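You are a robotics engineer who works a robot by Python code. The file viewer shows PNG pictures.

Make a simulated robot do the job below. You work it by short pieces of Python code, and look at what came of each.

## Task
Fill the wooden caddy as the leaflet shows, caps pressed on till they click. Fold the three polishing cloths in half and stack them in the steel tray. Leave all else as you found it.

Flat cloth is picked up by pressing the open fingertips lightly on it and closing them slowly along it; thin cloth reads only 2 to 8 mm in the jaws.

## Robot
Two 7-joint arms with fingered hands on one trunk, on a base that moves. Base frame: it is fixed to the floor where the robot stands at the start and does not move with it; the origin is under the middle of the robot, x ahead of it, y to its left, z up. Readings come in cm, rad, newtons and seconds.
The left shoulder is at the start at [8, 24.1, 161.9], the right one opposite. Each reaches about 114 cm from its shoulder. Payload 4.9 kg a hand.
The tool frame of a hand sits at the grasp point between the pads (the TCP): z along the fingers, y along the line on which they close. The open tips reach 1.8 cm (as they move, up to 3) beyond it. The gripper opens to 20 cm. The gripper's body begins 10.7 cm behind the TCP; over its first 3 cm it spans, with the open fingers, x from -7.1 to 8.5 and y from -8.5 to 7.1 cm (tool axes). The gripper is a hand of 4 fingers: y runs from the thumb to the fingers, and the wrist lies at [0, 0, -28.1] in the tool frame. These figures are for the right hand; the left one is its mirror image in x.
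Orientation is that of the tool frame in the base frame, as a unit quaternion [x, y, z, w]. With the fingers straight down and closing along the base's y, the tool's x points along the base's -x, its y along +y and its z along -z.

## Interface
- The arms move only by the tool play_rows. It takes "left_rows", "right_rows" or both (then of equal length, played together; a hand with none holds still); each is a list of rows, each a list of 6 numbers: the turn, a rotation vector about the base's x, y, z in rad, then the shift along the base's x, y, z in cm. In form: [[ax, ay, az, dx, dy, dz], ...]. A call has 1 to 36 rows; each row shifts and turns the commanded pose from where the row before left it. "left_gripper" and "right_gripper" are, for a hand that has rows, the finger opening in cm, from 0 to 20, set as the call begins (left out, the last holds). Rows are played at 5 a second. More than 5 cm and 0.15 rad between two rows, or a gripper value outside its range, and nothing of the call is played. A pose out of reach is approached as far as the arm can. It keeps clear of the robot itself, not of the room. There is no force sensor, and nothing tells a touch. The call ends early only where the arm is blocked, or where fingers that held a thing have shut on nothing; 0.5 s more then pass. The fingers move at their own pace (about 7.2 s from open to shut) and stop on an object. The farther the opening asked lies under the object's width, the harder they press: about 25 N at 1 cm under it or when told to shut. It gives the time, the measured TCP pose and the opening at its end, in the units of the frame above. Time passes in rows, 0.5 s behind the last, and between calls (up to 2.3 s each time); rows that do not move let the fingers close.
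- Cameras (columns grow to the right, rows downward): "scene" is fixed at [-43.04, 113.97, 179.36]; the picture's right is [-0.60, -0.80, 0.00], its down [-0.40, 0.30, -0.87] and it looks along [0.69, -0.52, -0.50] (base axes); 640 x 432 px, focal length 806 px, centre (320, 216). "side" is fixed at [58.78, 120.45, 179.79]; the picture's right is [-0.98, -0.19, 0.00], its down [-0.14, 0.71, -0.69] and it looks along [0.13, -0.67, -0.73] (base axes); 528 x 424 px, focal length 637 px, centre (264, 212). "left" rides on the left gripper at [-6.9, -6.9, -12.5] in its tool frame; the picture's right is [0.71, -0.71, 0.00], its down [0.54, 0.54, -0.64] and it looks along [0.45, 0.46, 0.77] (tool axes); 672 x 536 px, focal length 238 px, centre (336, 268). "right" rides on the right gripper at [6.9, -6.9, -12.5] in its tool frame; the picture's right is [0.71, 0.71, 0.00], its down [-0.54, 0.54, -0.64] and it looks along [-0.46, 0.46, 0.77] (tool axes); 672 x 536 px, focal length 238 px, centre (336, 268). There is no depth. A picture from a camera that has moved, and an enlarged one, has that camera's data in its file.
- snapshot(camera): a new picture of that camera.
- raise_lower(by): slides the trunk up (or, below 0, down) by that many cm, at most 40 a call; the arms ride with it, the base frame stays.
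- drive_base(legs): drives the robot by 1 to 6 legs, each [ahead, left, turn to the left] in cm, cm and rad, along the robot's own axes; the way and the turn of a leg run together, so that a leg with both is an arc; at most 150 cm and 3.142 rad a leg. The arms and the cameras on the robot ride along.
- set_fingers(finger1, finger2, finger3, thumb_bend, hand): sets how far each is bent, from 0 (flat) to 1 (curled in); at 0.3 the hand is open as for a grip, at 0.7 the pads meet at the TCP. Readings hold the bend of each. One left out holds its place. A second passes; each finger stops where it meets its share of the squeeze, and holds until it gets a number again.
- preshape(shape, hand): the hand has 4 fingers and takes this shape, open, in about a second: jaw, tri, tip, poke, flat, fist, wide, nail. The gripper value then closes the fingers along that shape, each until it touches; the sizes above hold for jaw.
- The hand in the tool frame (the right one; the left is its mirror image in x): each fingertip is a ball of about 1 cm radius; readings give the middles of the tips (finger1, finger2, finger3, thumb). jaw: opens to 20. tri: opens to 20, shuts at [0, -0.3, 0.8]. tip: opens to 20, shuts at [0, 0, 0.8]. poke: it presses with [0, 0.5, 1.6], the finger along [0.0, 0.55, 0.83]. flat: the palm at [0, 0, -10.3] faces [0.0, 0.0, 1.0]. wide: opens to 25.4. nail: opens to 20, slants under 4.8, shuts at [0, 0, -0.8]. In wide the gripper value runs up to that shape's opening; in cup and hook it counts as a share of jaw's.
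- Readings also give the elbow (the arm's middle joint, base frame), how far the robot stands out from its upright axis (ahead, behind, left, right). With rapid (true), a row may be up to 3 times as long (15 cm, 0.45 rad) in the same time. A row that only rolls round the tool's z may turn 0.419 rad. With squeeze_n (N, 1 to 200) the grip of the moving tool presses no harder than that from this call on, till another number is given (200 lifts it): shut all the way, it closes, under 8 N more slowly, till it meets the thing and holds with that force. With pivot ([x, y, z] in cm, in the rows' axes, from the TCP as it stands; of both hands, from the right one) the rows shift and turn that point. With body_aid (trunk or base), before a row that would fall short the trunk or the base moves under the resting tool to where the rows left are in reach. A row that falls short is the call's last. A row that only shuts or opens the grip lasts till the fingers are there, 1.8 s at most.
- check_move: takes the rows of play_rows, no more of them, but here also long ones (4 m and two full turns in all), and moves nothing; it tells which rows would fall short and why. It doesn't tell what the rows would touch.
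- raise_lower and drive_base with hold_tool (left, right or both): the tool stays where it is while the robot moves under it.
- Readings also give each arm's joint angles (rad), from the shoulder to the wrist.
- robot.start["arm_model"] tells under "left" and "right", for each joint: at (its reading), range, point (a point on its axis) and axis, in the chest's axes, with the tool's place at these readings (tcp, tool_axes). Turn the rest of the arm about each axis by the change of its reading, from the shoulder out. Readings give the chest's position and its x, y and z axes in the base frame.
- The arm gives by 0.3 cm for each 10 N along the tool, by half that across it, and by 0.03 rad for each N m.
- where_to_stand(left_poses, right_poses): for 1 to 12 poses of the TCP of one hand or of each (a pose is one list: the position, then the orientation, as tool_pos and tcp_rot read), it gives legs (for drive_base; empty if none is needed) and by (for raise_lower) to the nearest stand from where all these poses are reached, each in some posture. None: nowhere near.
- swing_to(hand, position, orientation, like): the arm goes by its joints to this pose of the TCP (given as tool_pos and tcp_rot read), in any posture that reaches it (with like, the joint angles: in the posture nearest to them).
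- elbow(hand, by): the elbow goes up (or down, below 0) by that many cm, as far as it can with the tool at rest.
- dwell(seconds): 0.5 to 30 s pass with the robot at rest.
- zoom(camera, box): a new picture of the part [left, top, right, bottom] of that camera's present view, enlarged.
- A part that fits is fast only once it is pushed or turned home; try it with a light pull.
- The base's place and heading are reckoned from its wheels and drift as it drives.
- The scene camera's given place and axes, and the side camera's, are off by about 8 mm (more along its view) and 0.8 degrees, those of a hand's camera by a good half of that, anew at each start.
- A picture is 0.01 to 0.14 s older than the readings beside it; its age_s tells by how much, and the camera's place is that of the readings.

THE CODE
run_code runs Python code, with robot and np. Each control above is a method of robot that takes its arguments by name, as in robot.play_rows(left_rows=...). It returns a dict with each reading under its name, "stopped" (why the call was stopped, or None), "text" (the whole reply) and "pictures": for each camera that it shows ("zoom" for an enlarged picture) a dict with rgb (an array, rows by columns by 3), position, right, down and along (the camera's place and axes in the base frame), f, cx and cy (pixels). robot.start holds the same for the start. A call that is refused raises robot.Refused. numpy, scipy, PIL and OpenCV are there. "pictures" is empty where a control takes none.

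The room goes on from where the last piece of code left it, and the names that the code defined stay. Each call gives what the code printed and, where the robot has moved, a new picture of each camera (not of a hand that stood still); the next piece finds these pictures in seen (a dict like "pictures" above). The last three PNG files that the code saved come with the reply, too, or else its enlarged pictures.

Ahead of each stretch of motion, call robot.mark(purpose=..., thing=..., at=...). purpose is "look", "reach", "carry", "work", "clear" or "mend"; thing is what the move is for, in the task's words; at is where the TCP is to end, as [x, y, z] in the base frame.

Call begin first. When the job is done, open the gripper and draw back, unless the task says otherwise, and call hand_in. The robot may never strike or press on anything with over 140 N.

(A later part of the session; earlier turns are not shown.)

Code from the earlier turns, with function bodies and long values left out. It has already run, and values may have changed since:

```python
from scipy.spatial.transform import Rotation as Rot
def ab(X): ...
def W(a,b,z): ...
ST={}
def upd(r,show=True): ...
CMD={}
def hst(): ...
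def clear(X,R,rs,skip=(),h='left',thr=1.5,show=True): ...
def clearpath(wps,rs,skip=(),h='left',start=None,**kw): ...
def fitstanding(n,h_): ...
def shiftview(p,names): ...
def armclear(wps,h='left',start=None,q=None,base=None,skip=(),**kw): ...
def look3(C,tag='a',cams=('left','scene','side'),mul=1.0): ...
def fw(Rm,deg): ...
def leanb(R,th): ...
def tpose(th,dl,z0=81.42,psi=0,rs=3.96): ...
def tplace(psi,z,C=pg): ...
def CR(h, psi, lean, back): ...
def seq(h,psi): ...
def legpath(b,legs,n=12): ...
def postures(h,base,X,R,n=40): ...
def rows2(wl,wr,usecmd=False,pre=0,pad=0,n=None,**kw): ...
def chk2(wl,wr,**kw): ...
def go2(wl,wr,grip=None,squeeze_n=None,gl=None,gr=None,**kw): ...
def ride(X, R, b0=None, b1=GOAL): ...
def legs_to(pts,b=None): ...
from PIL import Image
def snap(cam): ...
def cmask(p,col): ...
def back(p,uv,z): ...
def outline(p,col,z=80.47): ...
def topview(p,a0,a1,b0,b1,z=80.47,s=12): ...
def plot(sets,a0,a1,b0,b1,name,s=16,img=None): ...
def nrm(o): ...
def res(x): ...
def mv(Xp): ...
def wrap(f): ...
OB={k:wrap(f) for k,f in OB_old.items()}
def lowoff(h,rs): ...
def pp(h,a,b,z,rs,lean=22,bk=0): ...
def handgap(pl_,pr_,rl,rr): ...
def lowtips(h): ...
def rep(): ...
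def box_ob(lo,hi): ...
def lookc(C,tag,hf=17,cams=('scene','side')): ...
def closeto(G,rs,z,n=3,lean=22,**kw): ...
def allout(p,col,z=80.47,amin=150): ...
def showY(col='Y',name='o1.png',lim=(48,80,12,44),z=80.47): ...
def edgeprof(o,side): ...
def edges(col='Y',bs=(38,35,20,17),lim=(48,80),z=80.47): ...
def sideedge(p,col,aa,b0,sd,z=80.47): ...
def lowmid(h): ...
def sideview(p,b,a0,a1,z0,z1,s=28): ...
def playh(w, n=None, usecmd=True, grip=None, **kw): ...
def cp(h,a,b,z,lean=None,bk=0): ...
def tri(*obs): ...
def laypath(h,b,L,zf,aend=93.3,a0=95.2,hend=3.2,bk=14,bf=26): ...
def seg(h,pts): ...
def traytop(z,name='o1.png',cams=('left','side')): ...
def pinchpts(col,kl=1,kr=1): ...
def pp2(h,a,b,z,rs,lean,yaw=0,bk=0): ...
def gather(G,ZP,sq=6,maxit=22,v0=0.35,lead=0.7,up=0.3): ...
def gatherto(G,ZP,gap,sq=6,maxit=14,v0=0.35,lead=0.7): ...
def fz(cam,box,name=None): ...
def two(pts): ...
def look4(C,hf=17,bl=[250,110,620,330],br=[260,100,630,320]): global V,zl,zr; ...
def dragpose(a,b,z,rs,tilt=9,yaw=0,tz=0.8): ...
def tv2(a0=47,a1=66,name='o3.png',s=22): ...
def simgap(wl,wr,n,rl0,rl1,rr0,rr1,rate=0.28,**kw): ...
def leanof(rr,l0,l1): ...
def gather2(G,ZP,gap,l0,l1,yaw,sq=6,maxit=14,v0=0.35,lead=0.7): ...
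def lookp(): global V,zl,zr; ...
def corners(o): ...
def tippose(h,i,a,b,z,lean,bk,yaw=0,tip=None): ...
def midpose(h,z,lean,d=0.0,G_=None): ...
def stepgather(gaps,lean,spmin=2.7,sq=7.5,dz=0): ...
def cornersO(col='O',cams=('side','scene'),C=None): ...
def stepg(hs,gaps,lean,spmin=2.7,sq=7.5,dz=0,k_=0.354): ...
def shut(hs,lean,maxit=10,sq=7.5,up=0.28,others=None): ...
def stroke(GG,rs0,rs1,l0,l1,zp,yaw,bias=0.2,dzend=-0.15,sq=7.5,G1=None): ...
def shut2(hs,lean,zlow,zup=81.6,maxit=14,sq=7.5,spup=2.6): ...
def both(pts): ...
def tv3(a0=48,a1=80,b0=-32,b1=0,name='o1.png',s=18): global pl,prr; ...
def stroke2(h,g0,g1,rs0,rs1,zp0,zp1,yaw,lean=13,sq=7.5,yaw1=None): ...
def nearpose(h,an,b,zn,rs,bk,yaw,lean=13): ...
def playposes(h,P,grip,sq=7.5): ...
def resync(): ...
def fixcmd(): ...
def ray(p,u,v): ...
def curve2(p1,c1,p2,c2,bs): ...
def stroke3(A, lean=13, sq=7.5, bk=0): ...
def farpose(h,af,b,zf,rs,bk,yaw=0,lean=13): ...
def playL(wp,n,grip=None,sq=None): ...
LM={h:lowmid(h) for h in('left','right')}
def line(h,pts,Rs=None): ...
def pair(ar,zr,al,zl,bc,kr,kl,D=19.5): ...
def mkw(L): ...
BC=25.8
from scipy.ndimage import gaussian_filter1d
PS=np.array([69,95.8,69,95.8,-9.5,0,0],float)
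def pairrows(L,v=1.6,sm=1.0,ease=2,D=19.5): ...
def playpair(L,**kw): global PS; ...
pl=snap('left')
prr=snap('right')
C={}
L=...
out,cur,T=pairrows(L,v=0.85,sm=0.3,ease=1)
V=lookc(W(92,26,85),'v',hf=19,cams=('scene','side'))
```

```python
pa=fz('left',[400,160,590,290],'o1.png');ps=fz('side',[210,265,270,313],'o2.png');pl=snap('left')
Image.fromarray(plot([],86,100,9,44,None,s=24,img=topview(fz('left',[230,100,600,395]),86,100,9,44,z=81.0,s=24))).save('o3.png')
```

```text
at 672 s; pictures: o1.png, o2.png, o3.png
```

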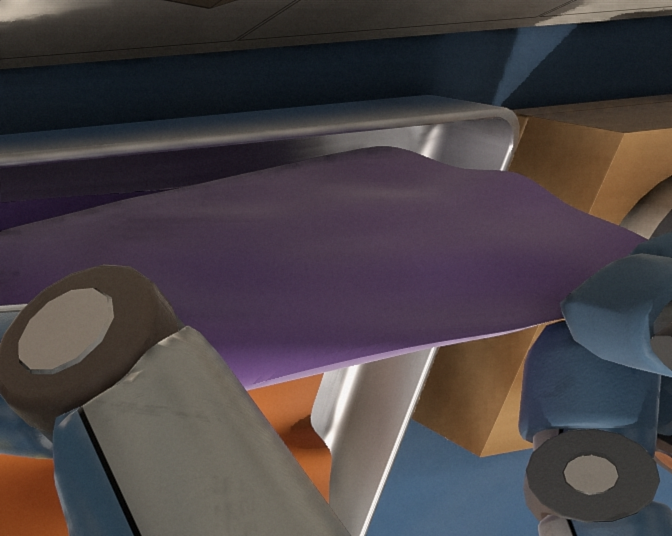

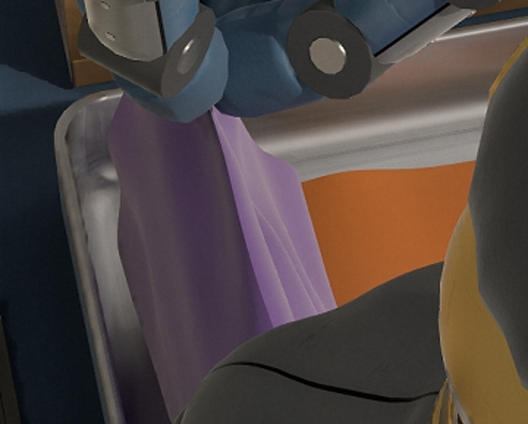

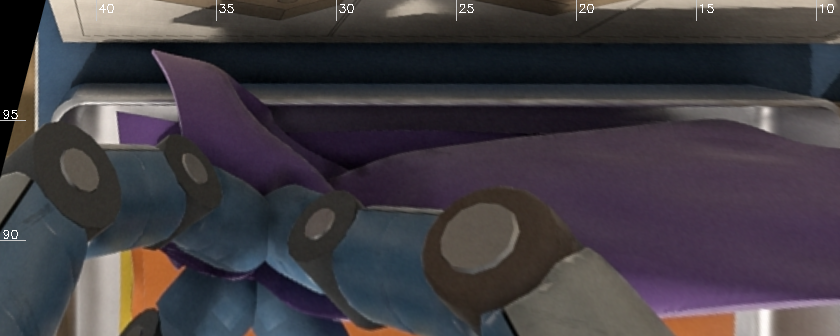

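```python
L=[(91.7,90.8,92.2,88.4,BC,17,10),(88.6,89.3,90.0,87.3,BC,16,10),(86.2,87.0,88.1,85.5,BC,14,10),(85.0,85.0,87.2,84.1,BC,12,10)]
out,cur,T=pairrows(L,v=1.2,sm=0.8,ease=1)
for h in cur: print(clear(*cur[h],[1.3]*4,(),h,2.5,False))
robot.mark(purpose='carry',thing='purple polishing cloth',at=list(map(float,cur['left'][0])))
playpair(L,v=1.2,sm=0.8,ease=1)
traytop(81.8);fz('scene',[100,280,270,395],'o2.png');fz('side',[210,265,340,423],'o3.png')
```

```text
{'table': (1.89, 0), 'tray': (2.33, 1)}
{'tray': (2.13, 3)}
11 rows
left gap 2.24 rs [1.17 1.36 1.2  1.12] low [[86.15, 35.87, 83.89], [88.02, 35.45, 84.42]] up [[85.99, 34.27, 83.92], [87.78, 34.01, 84.28]] err [-0.06  0.24  0.02]
right gap 0.76 rs [0.86 1.   1.16 1.28] low [[84.02, 16.16, 84.82], [85.8, 16.39, 85.27]] up [[84.17, 17.58, 85.25], [85.51, 17.74, 85.5]] err [-0.09  0.16  0.04]
at 675 s; pictures: scene, right, left, side, o1.png, o2.png, o3.png
```

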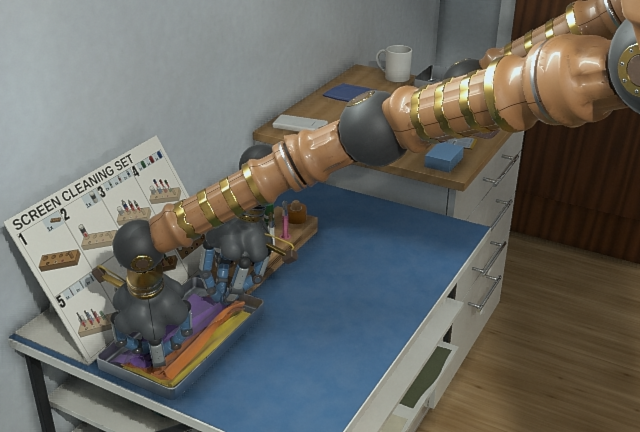

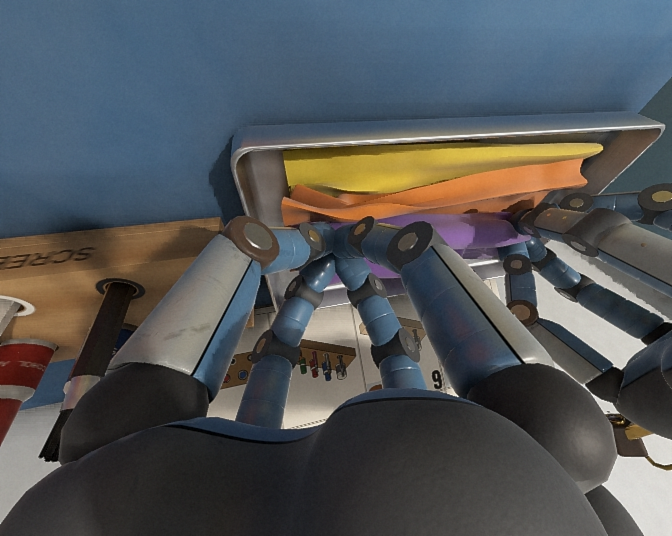

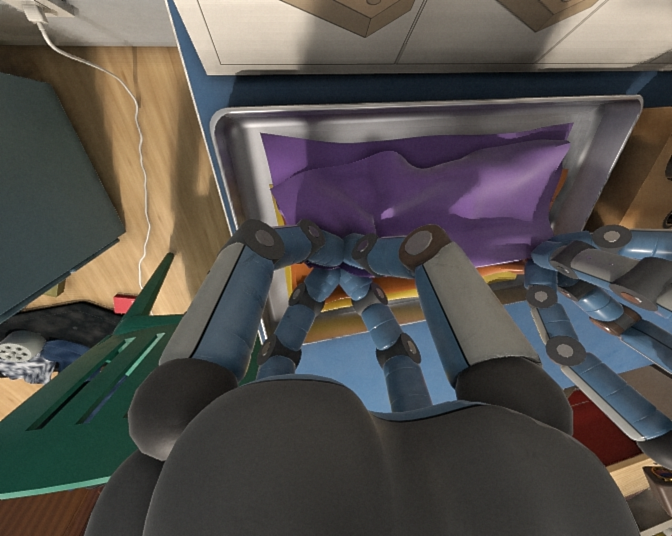

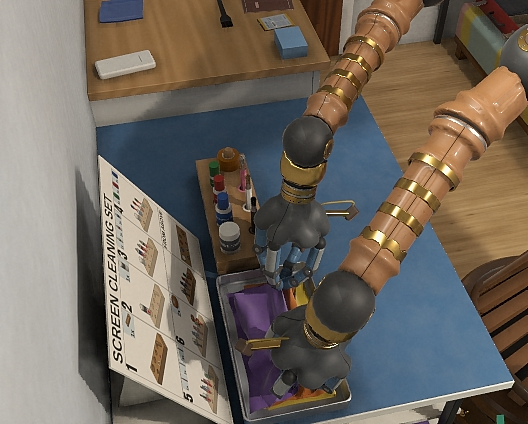

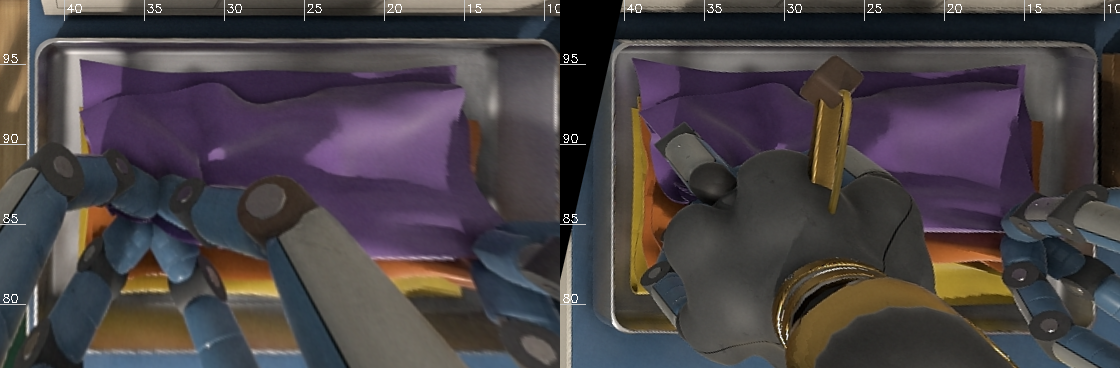

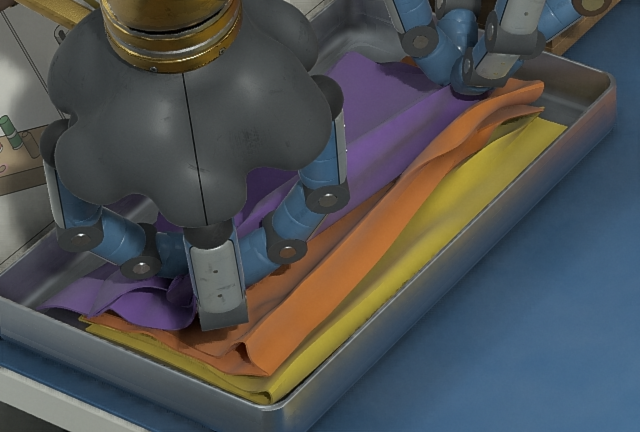

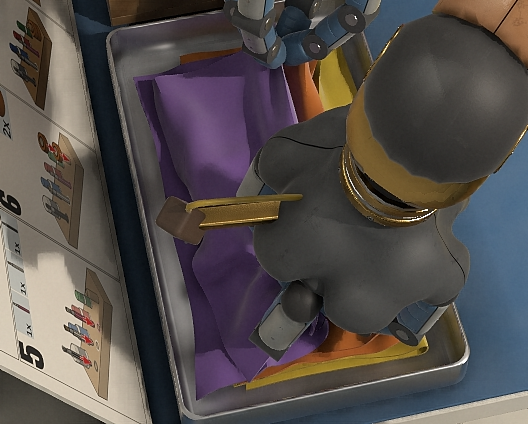

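```python
pb=fz('right',[370,170,560,290],'o1.png');pa=fz('left',[245,105,425,249],'o2.png');pc=fz('scene',[105,325,185,379],'o3.png')
```

```text
at 679 s; pictures: o1.png, o2.png, o3.png
```

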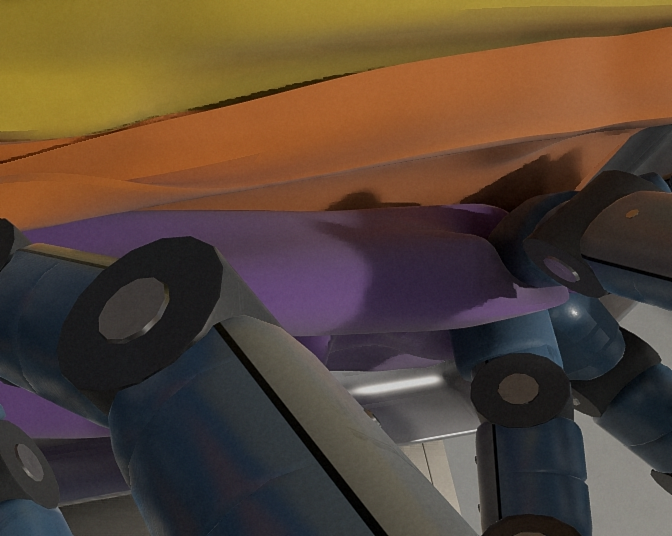

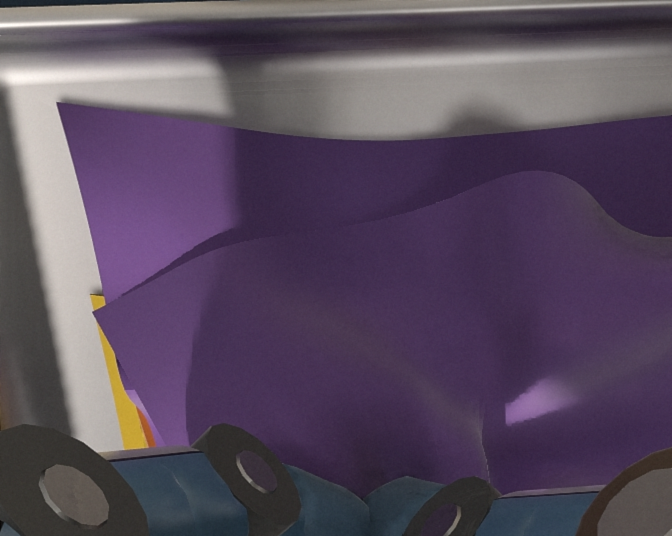

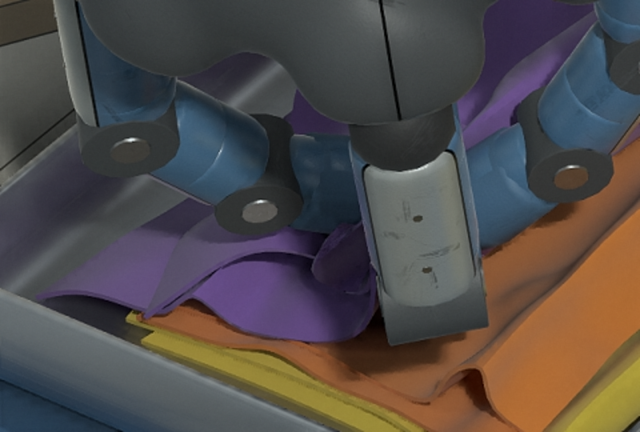

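```python
ps1=fz('side',[222,275,292,331],'o1.png');ps2=fz('side',[240,365,312,423],'o2.png');pa2=fz('left',[420,105,620,275],'o3.png')
```

```text
at 681 s; pictures: o1.png, o2.png, o3.png
```

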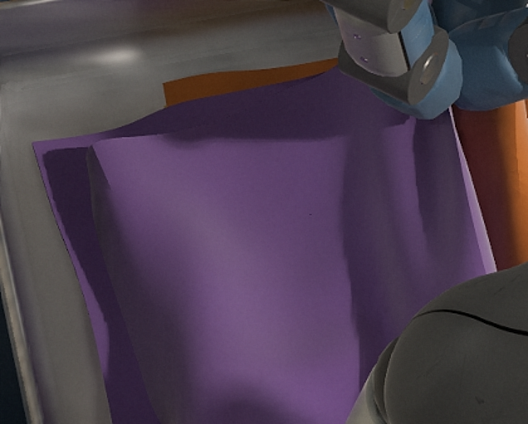

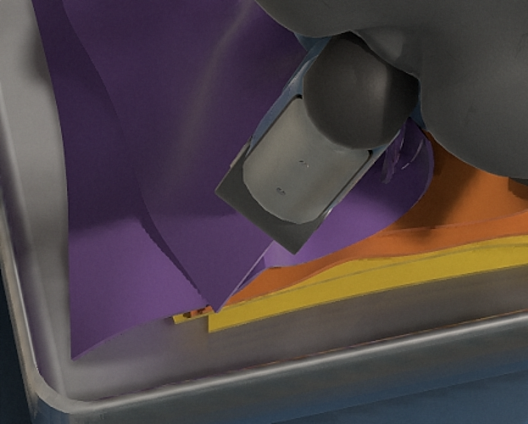

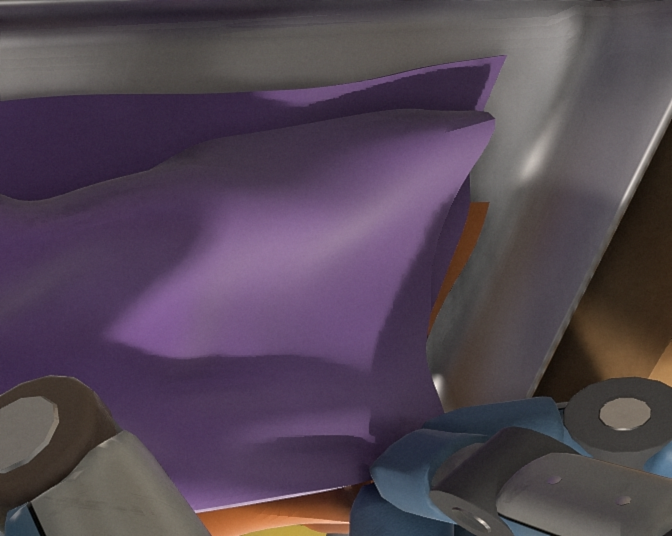

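```python
L=[(85.6,88.0,87.3,86.6,BC,14,10),(87.3,91.0,88.2,89.0,BC,16,10),(89.2,93.1,89.3,90.7,BC,17,10)]
out,cur,T=pairrows(L,v=1.3,sm=0.8,ease=1)
robot.mark(purpose='mend',thing='purple polishing cloth',at=list(map(float,cur['left'][0])))
playpair(L,v=1.3,sm=0.8,ease=1)
traytop(81.0);pc=fz('scene',[90,240,270,395],'o2.png');ps=fz('side',[210,255,340,423],'o3.png')
```

```text
9 rows
left gap 2.24 rs [1.13 1.36 1.2  1.12] low [[88.27, 35.78, 90.57], [90.05, 35.44, 91.05]] up [[88.11, 34.17, 90.59], [89.9, 33.92, 90.95]] err [-0.04  0.14  0.09]
right gap 0.76 rs [0.86 1.   1.16 1.28] low [[88.3, 16.14, 92.83], [90.05, 16.36, 93.43]] up [[88.43, 17.56, 93.28], [89.74, 17.72, 93.64]] err [-0.02  0.13  0.03]
at 684 s; pictures: scene, right, left, side, o1.png, o2.png, o3.png
```

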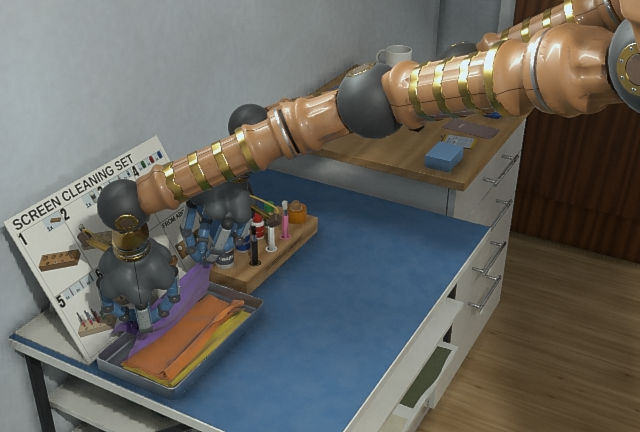

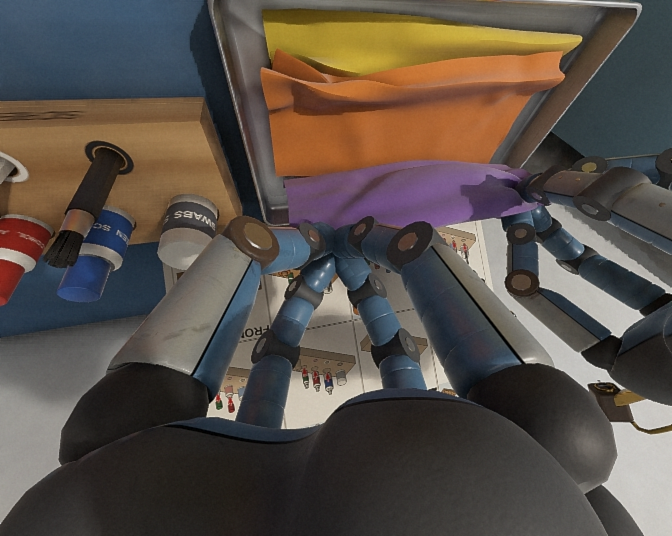

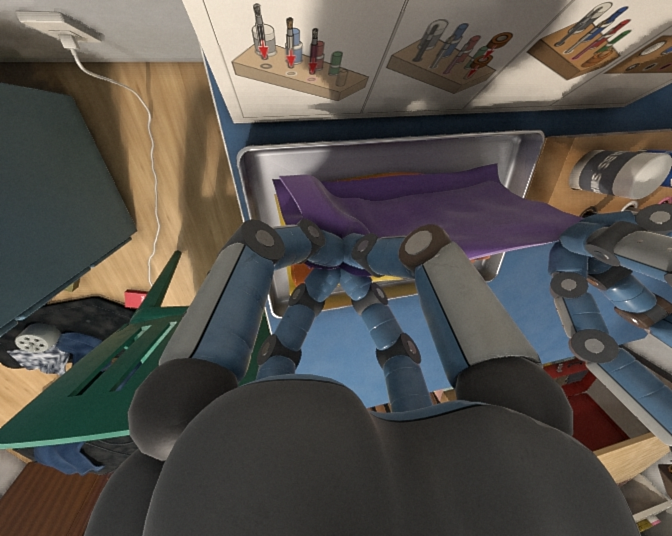

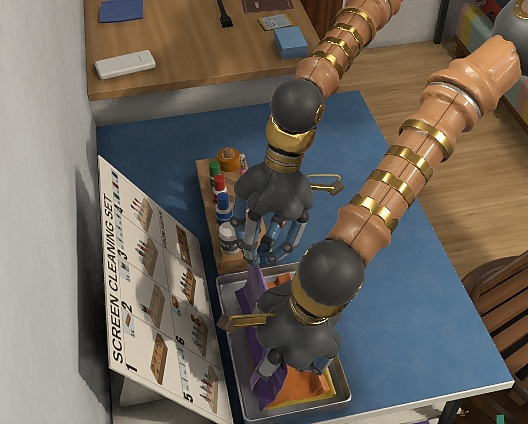

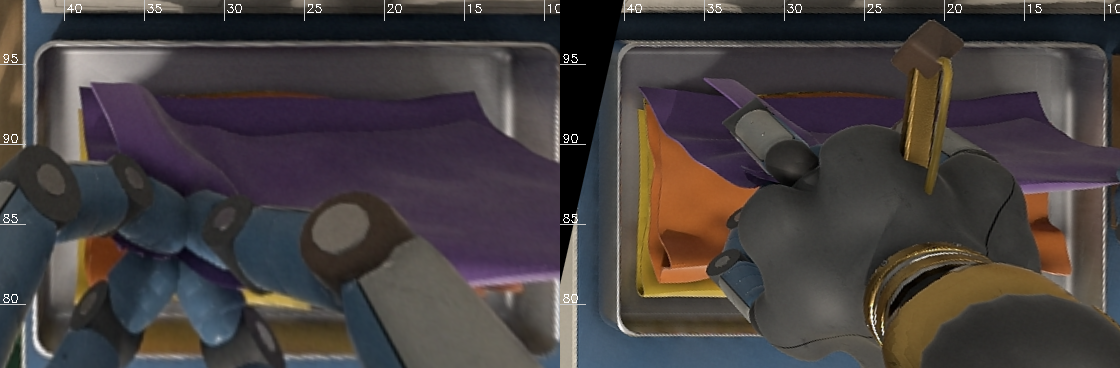

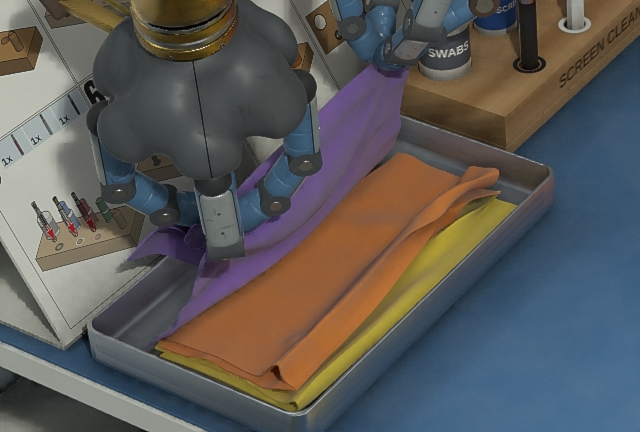

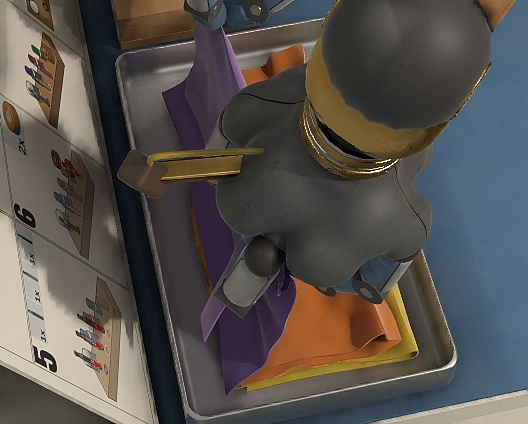

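```python
pa=fz('left',[400,140,560,268],'o1.png');ps=fz('side',[228,262,288,310],'o2.png');pa2=fz('left',[260,145,420,273],'o3.png')
```

```text
at 684 s; pictures: o1.png, o2.png, o3.png
```

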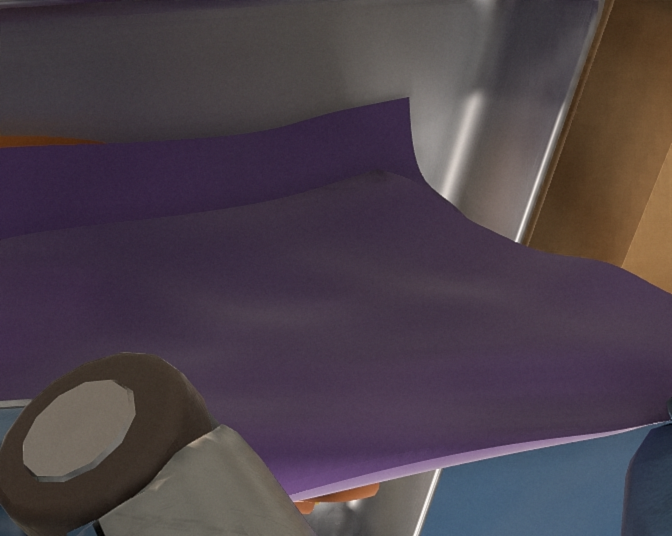

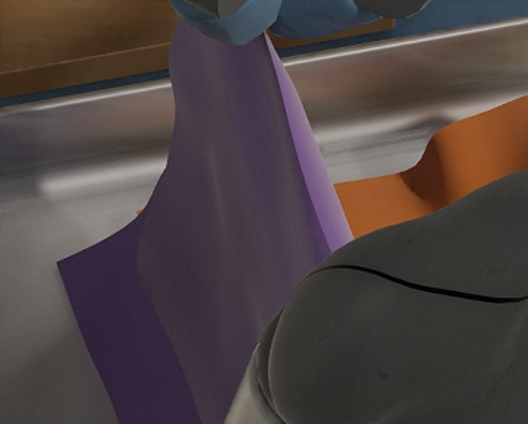

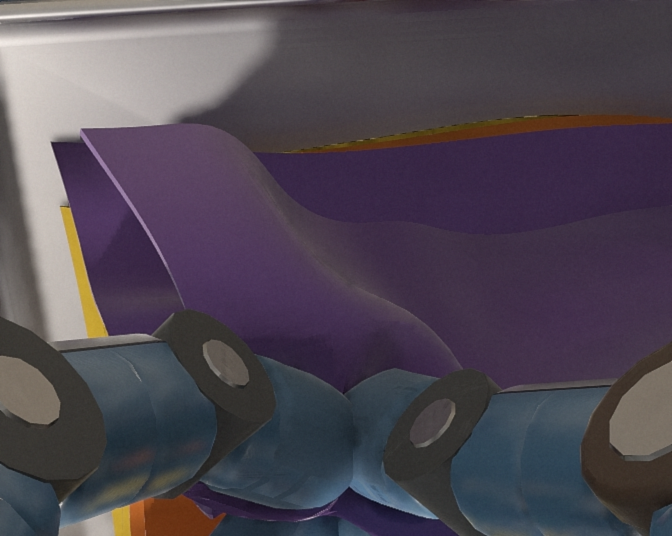

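```python
tri((pa,385,172),(ps,137,258));tri((pa,409,97),(ps,57,263))
for q in[(pa,200,213),(pa,0,238),(pa2,490,234),(pa2,340,221)]:
    o,d=ray(*q);print([(o+d*(z-o[2])/d[2]).round(1).tolist() for z in(82.3,83.3)])
```

```text
[91.58 14.85 81.48] res [0.05, 0.05]
[93.26 13.9  80.58] res [0.0, 0.0]
[[91.2, 21.0, 82.3], [91.4, 21.7, 83.3]]
[[91.1, 26.5, 82.3], [91.3, 27.0, 83.3]]
[[90.9, 29.0, 82.3], [91.2, 29.4, 83.3]]
[[91.6, 32.8, 82.3], [91.8, 33.0, 83.3]]
at 684 s; pictures: none, as the robot has not moved
```

```python
L=[(91.3,93.6,91.5,91.1,BC,18,10),(93.3,93.4,93.6,90.9,BC,18,10),(92.1,92.4,92.7,89.9,BC,18,10),(88.8,89.5,90.4,87.5,BC,16,10),(86.1,87.0,88.5,85.7,BC,14,10),(84.4,85.1,87.1,84.1,BC,12,10)]
out,cur,T=pairrows(L,v=1.0,sm=0.3,ease=1)
robot.mark(purpose='carry',thing='purple polishing cloth',at=list(map(float,cur['left'][0])))
playpair(L,v=1.0,sm=0.3,ease=1)
traytop(81.8);pa=fz('left',[245,100,625,290],'o2.png');ps=fz('side',[210,265,340,423],'o3.png')
```

```text
18 rows
left gap 2.24 rs [1.13 1.36 1.2  1.12] low [[86.06, 35.8, 83.94], [87.83, 35.47, 84.44]] up [[85.9, 34.2, 83.97], [87.69, 33.95, 84.33]] err [-0.05  0.2   0.07]
right gap 0.76 rs [0.86 1.   1.16 1.28] low [[83.45, 16.18, 84.92], [85.23, 16.41, 85.37]] up [[83.6, 17.6, 85.35], [84.94, 17.76, 85.6]] err [-0.06  0.14  0.04]
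at 689 s; pictures: scene, right, left, side, o1.png, o2.png, o3.png
```

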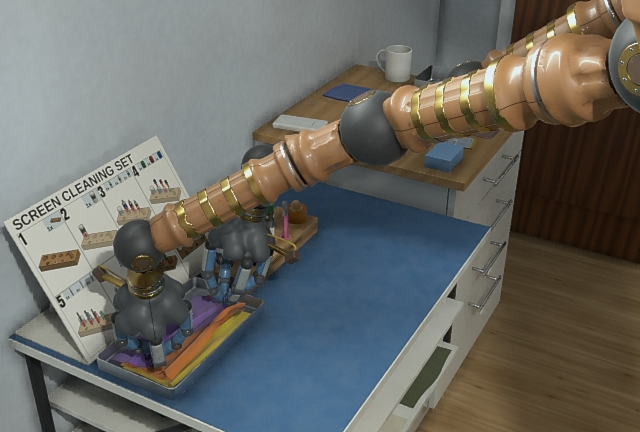

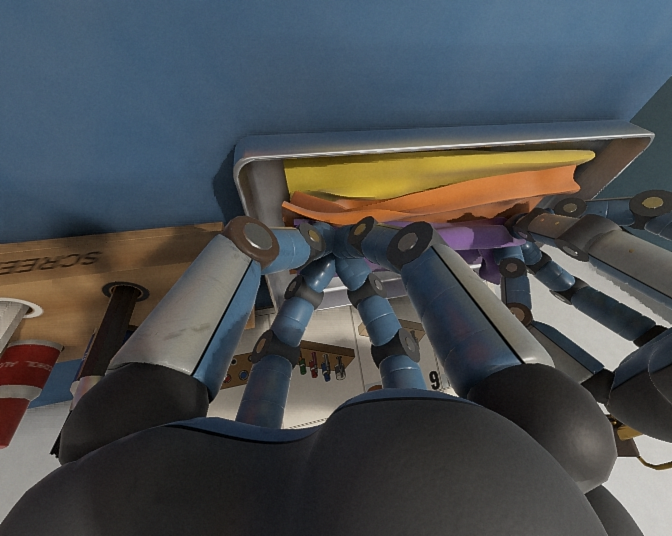

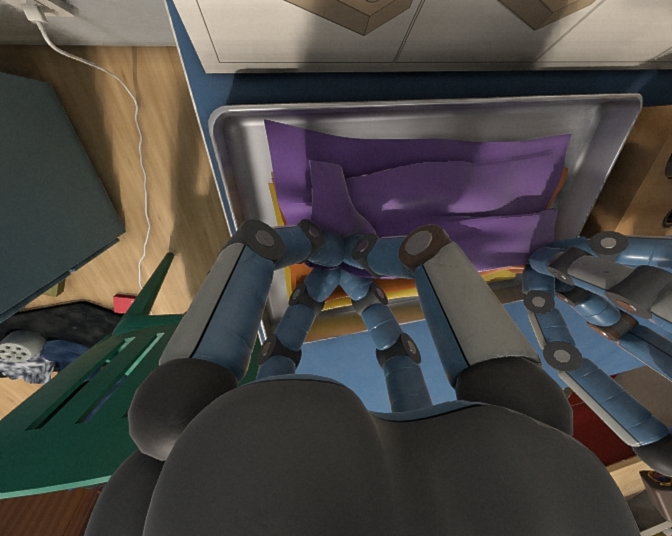

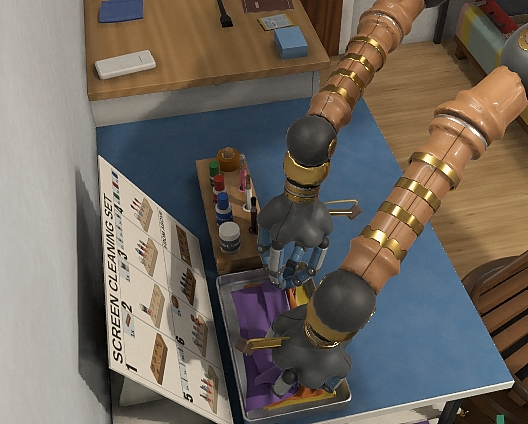

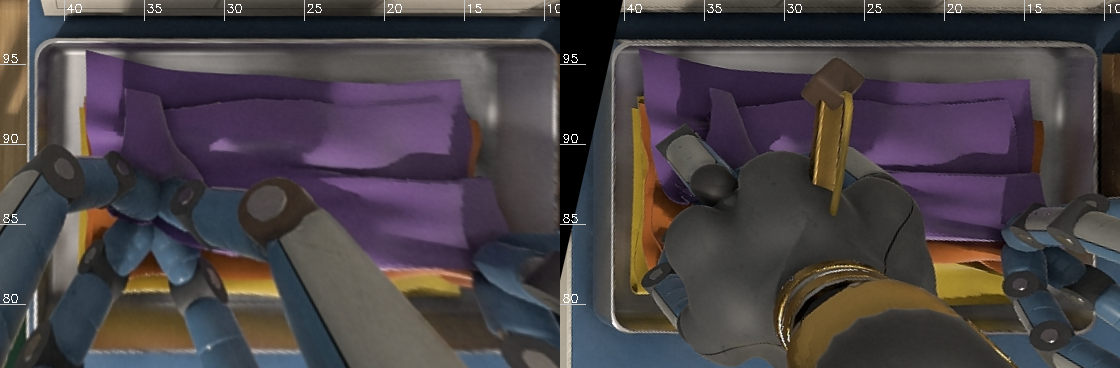

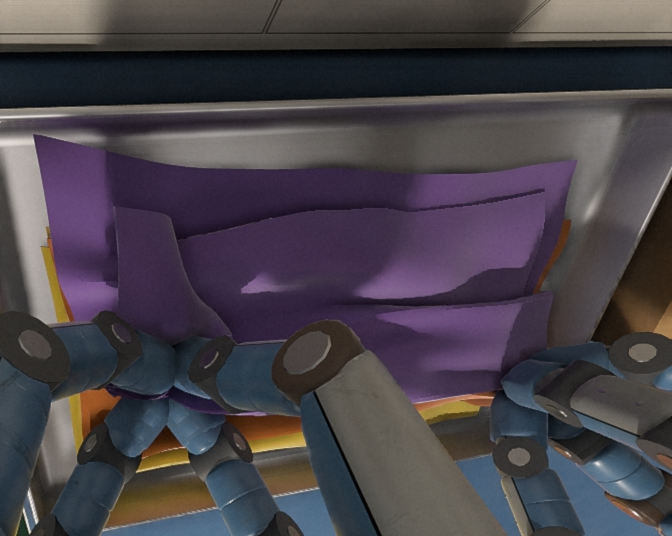

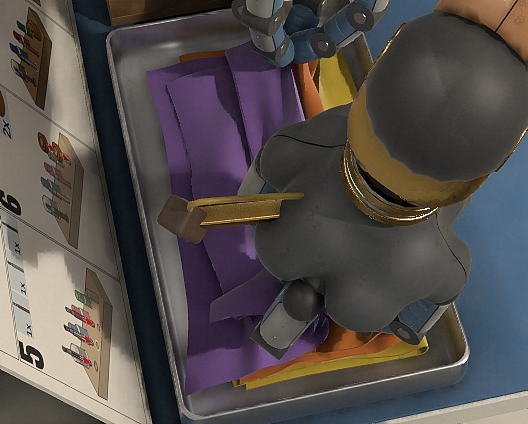

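```python
L=[(82.6,85.0,84.4,84.6,BC,10,8)]
out,cur,T=pairrows(L,v=0.8,sm=0,ease=1)
for h in cur: print(clear(*cur[h],[1.3]*4,(),h,2.5,False))
robot.mark(purpose='carry',thing='purple polishing cloth',at=list(map(float,cur['left'][0])))
playpair(L,v=0.8,sm=0,ease=1)
traytop(81.8);pa=fz('left',[245,80,645,290],'o2.png');ps=fz('side',[210,265,340,423],'o3.png')
```

```text
{'table': (2.42, 0), 'tray': (1.89, 3)}
{'tray': (1.74, 1)}
5 rows
left gap 2.24 rs [1.13 1.36 1.2  1.12] low [[83.36, 35.83, 84.46], [85.15, 35.5, 84.9]] up [[83.21, 34.23, 84.49], [85.01, 33.98, 84.79]] err [-0.04  0.17  0.05]
right gap 0.76 rs [0.86 1.   1.16 1.28] low [[81.65, 16.12, 84.9], [83.44, 16.35, 85.3]] up [[81.81, 17.54, 85.33], [83.16, 17.71, 85.54]] err [-0.06  0.14  0.1 ]
at 691 s; pictures: scene, right, left, side, o1.png, o2.png, o3.png
```

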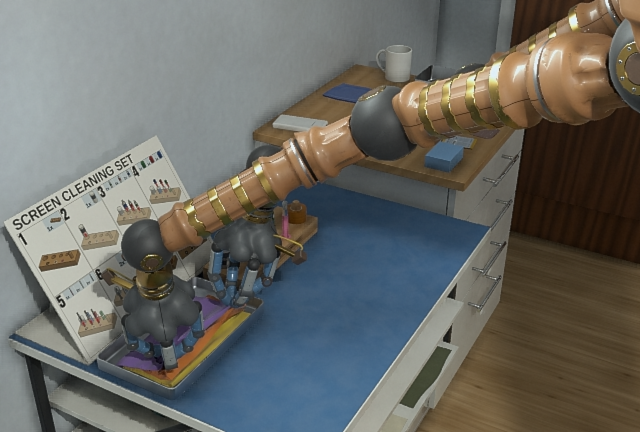

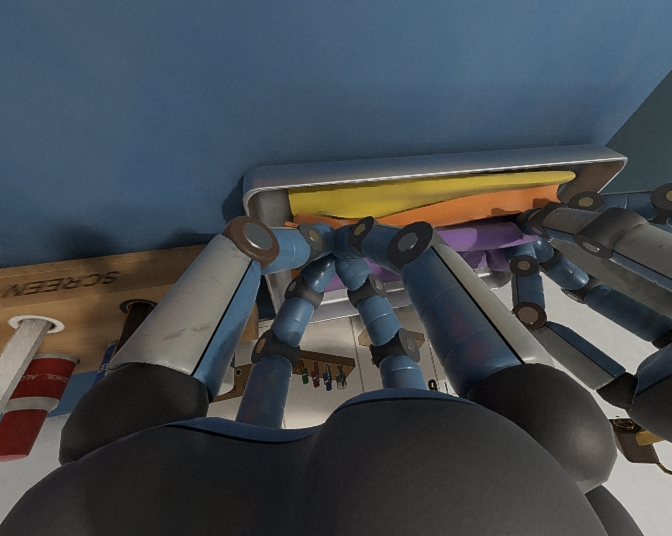

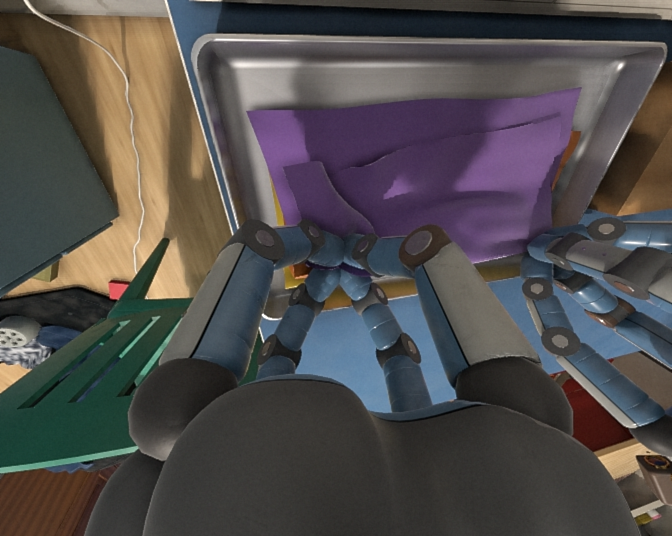

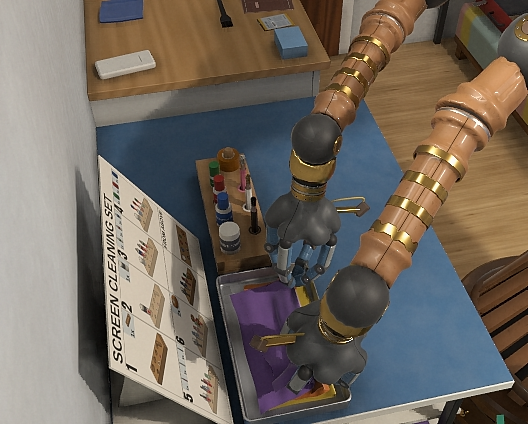

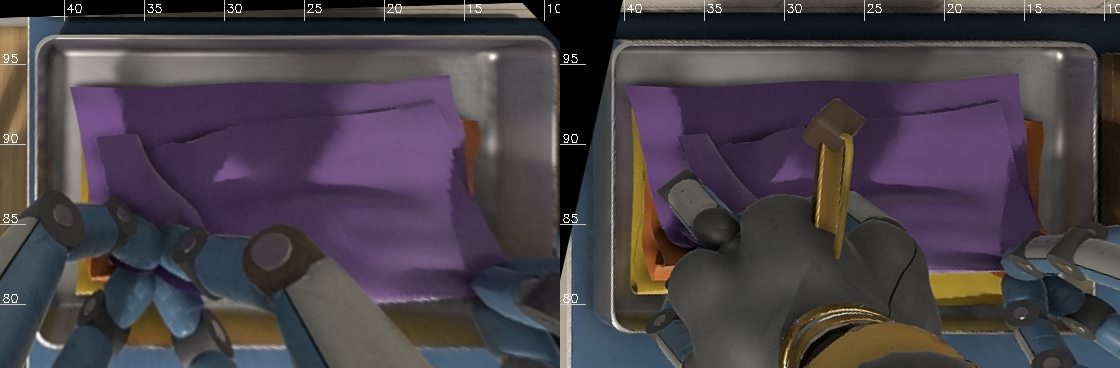

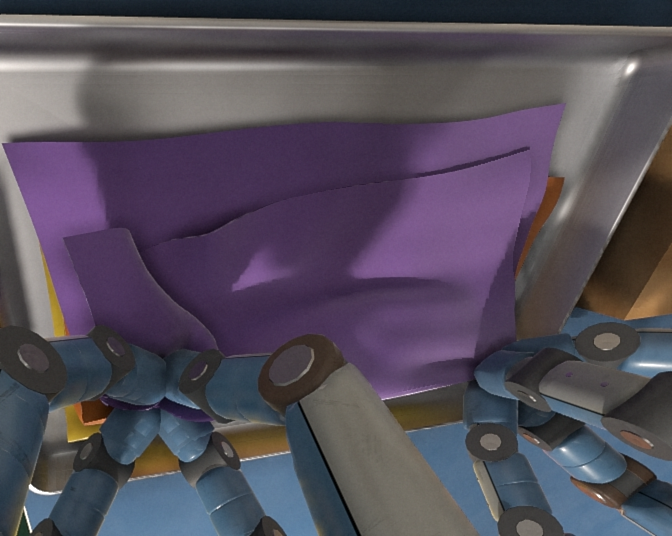

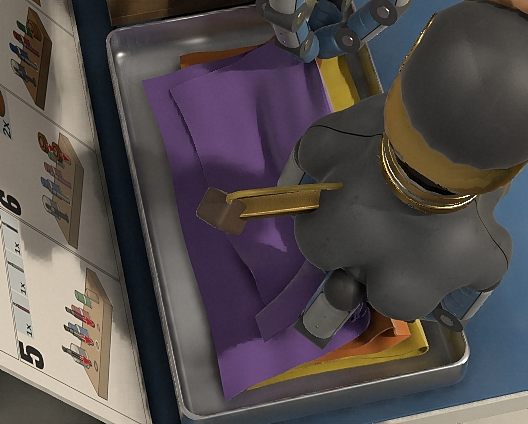

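```python
L=[(82.8,84.7,85.8,84.2,BC,8,6)]
robot.mark(purpose='carry',thing='purple polishing cloth',at=list(map(float,pair(*L[0])[0][0])))
playpair(L,v=0.8,sm=0,ease=1)
bl=ab(CMD['left'][0]+CMD['left'][1]@LM['left'])[1];br=ab(CMD['right'][0]+CMD['right'][1]@LM['right'])[1]
w={'left':[cp('left',a,bl,z,bk=k) for a,z,k in[(84.0,84.6,2),(82.5,85.1,-2),(81.2,86.3,-3),(81.2,89,0)]],
   'right':[cp('right',a,br,z,bk=k) for a,z,k in[(82.2,85.3,4),(81.2,86.3,0),(80,88,0),(78,91,0)]]}
for h in w: clearpath(w[h],[2.6]*4,h=h,start=CMD[h],v=1.0)
robot.mark(purpose='clear',thing='purple polishing cloth',at=list(map(float,w['left'][-1][0])))
r=playh(w,v=1.0,grip=3.2,pre=5,squeeze_n=7.5);print(r['stopped']);rep()
if ST['stopped']: fixcmd()
traytop(82.0);pc=fz('scene',[100,280,270,395],'o2.png');ps=fz('side',[210,265,340,423],'o3.png')
```

```text
3 rows
left gap 2.24 rs [1.13 1.36 1.2  1.12] low [[84.76, 35.77, 84.13], [86.57, 35.44, 84.51]] up [[84.61, 34.17, 84.16], [86.42, 33.92, 84.41]] err [-0.04  0.19  0.09]
right gap 0.76 rs [0.86 1.   1.16 1.28] low [[81.84, 16.2, 84.67], [83.65, 16.43, 85.01]] up [[82.02, 17.62, 85.1], [83.37, 17.78, 85.26]] err [-0.06  0.14  0.14]
clearance 10 rows {'table': (1.78, 0, 0), 'tray': (0.81, 0, 4)}
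clearance 10 rows {'tray': (1.03, 0, 0)}
None
left gap 3.23 rs [2.65 2.59 2.6  2.58] low [[79.19, 36.45, 88.16], [82.87, 36.48, 88.0]] up [[79.21, 32.81, 88.86], [82.84, 32.89, 88.95]] err [-0.07  0.22  0.05]
right gap 3.19 rs [2.6  2.56 2.56 2.7 ] low [[76.07, 15.22, 90.73], [79.75, 15.32, 90.78]] up [[76.11, 18.89, 91.59], [79.79, 18.84, 91.58]] err [-0.02  0.15  0.08]
at 697 s; pictures: scene, right, left, side, o1.png, o2.png, o3.png
```

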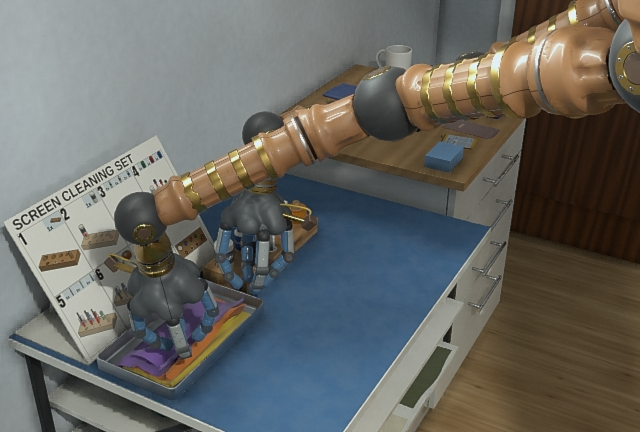

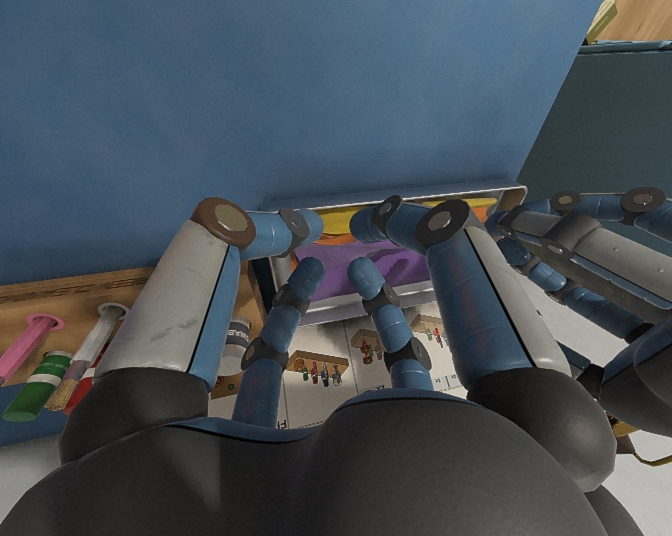

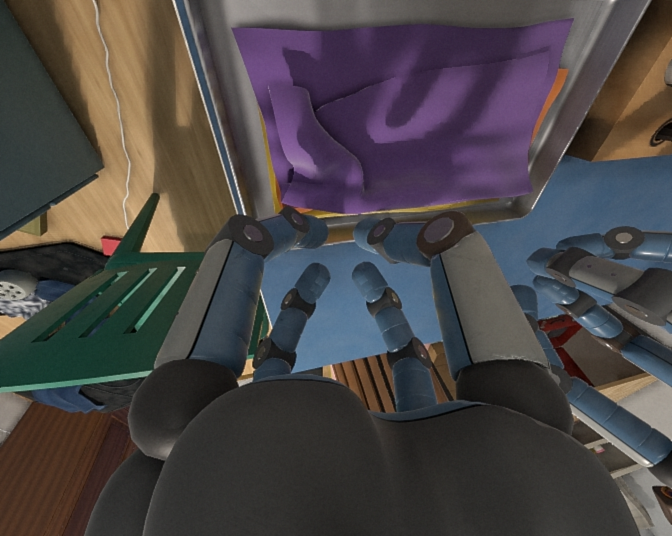

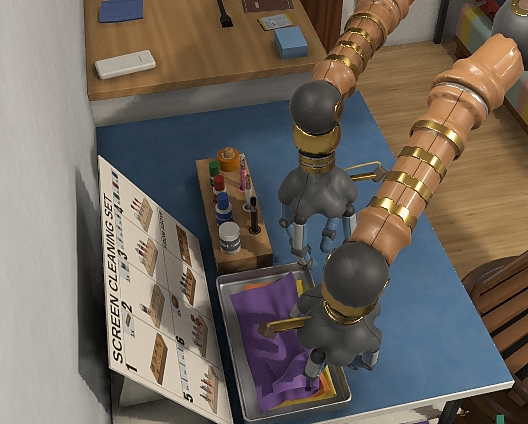

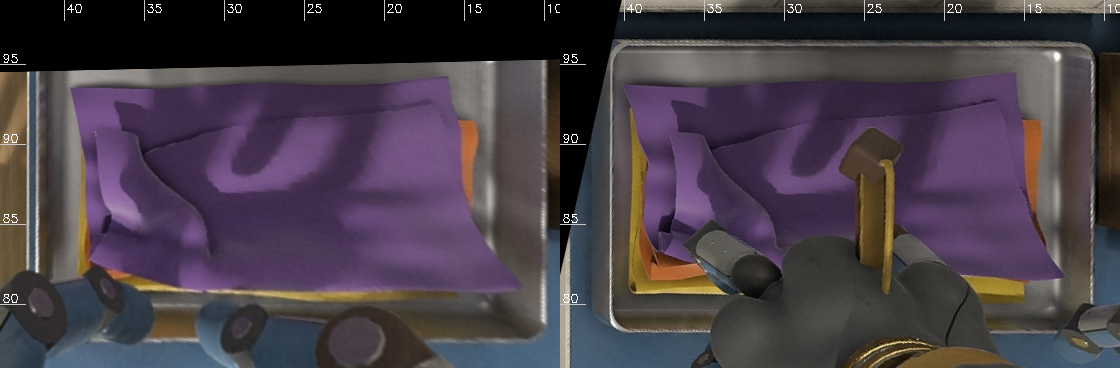

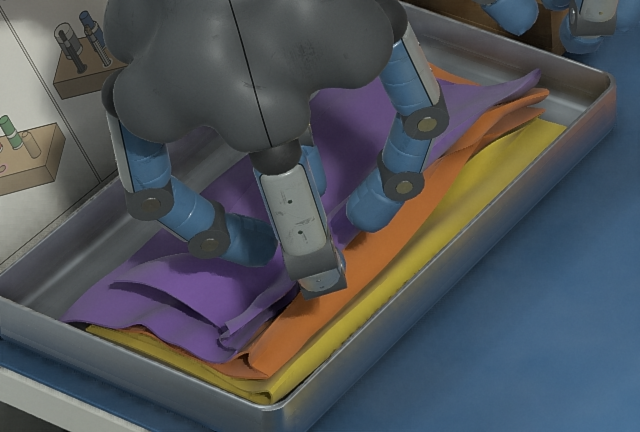

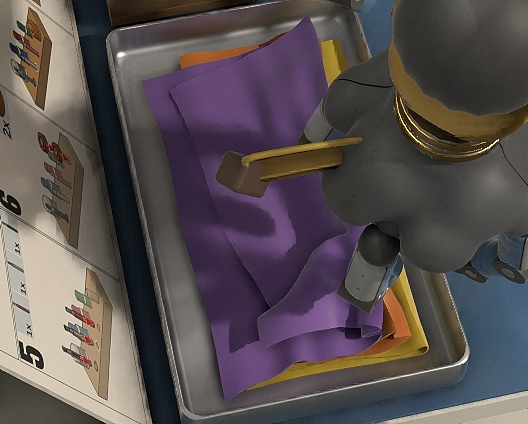

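```python
pa=fz('left',[215,20,440,220],'o1.png');ps=fz('side',[250,350,335,418],'o2.png');pc=fz('scene',[112,330,192,384],'o3.png')
```

```text
at 697 s; pictures: o1.png, o2.png, o3.png
```

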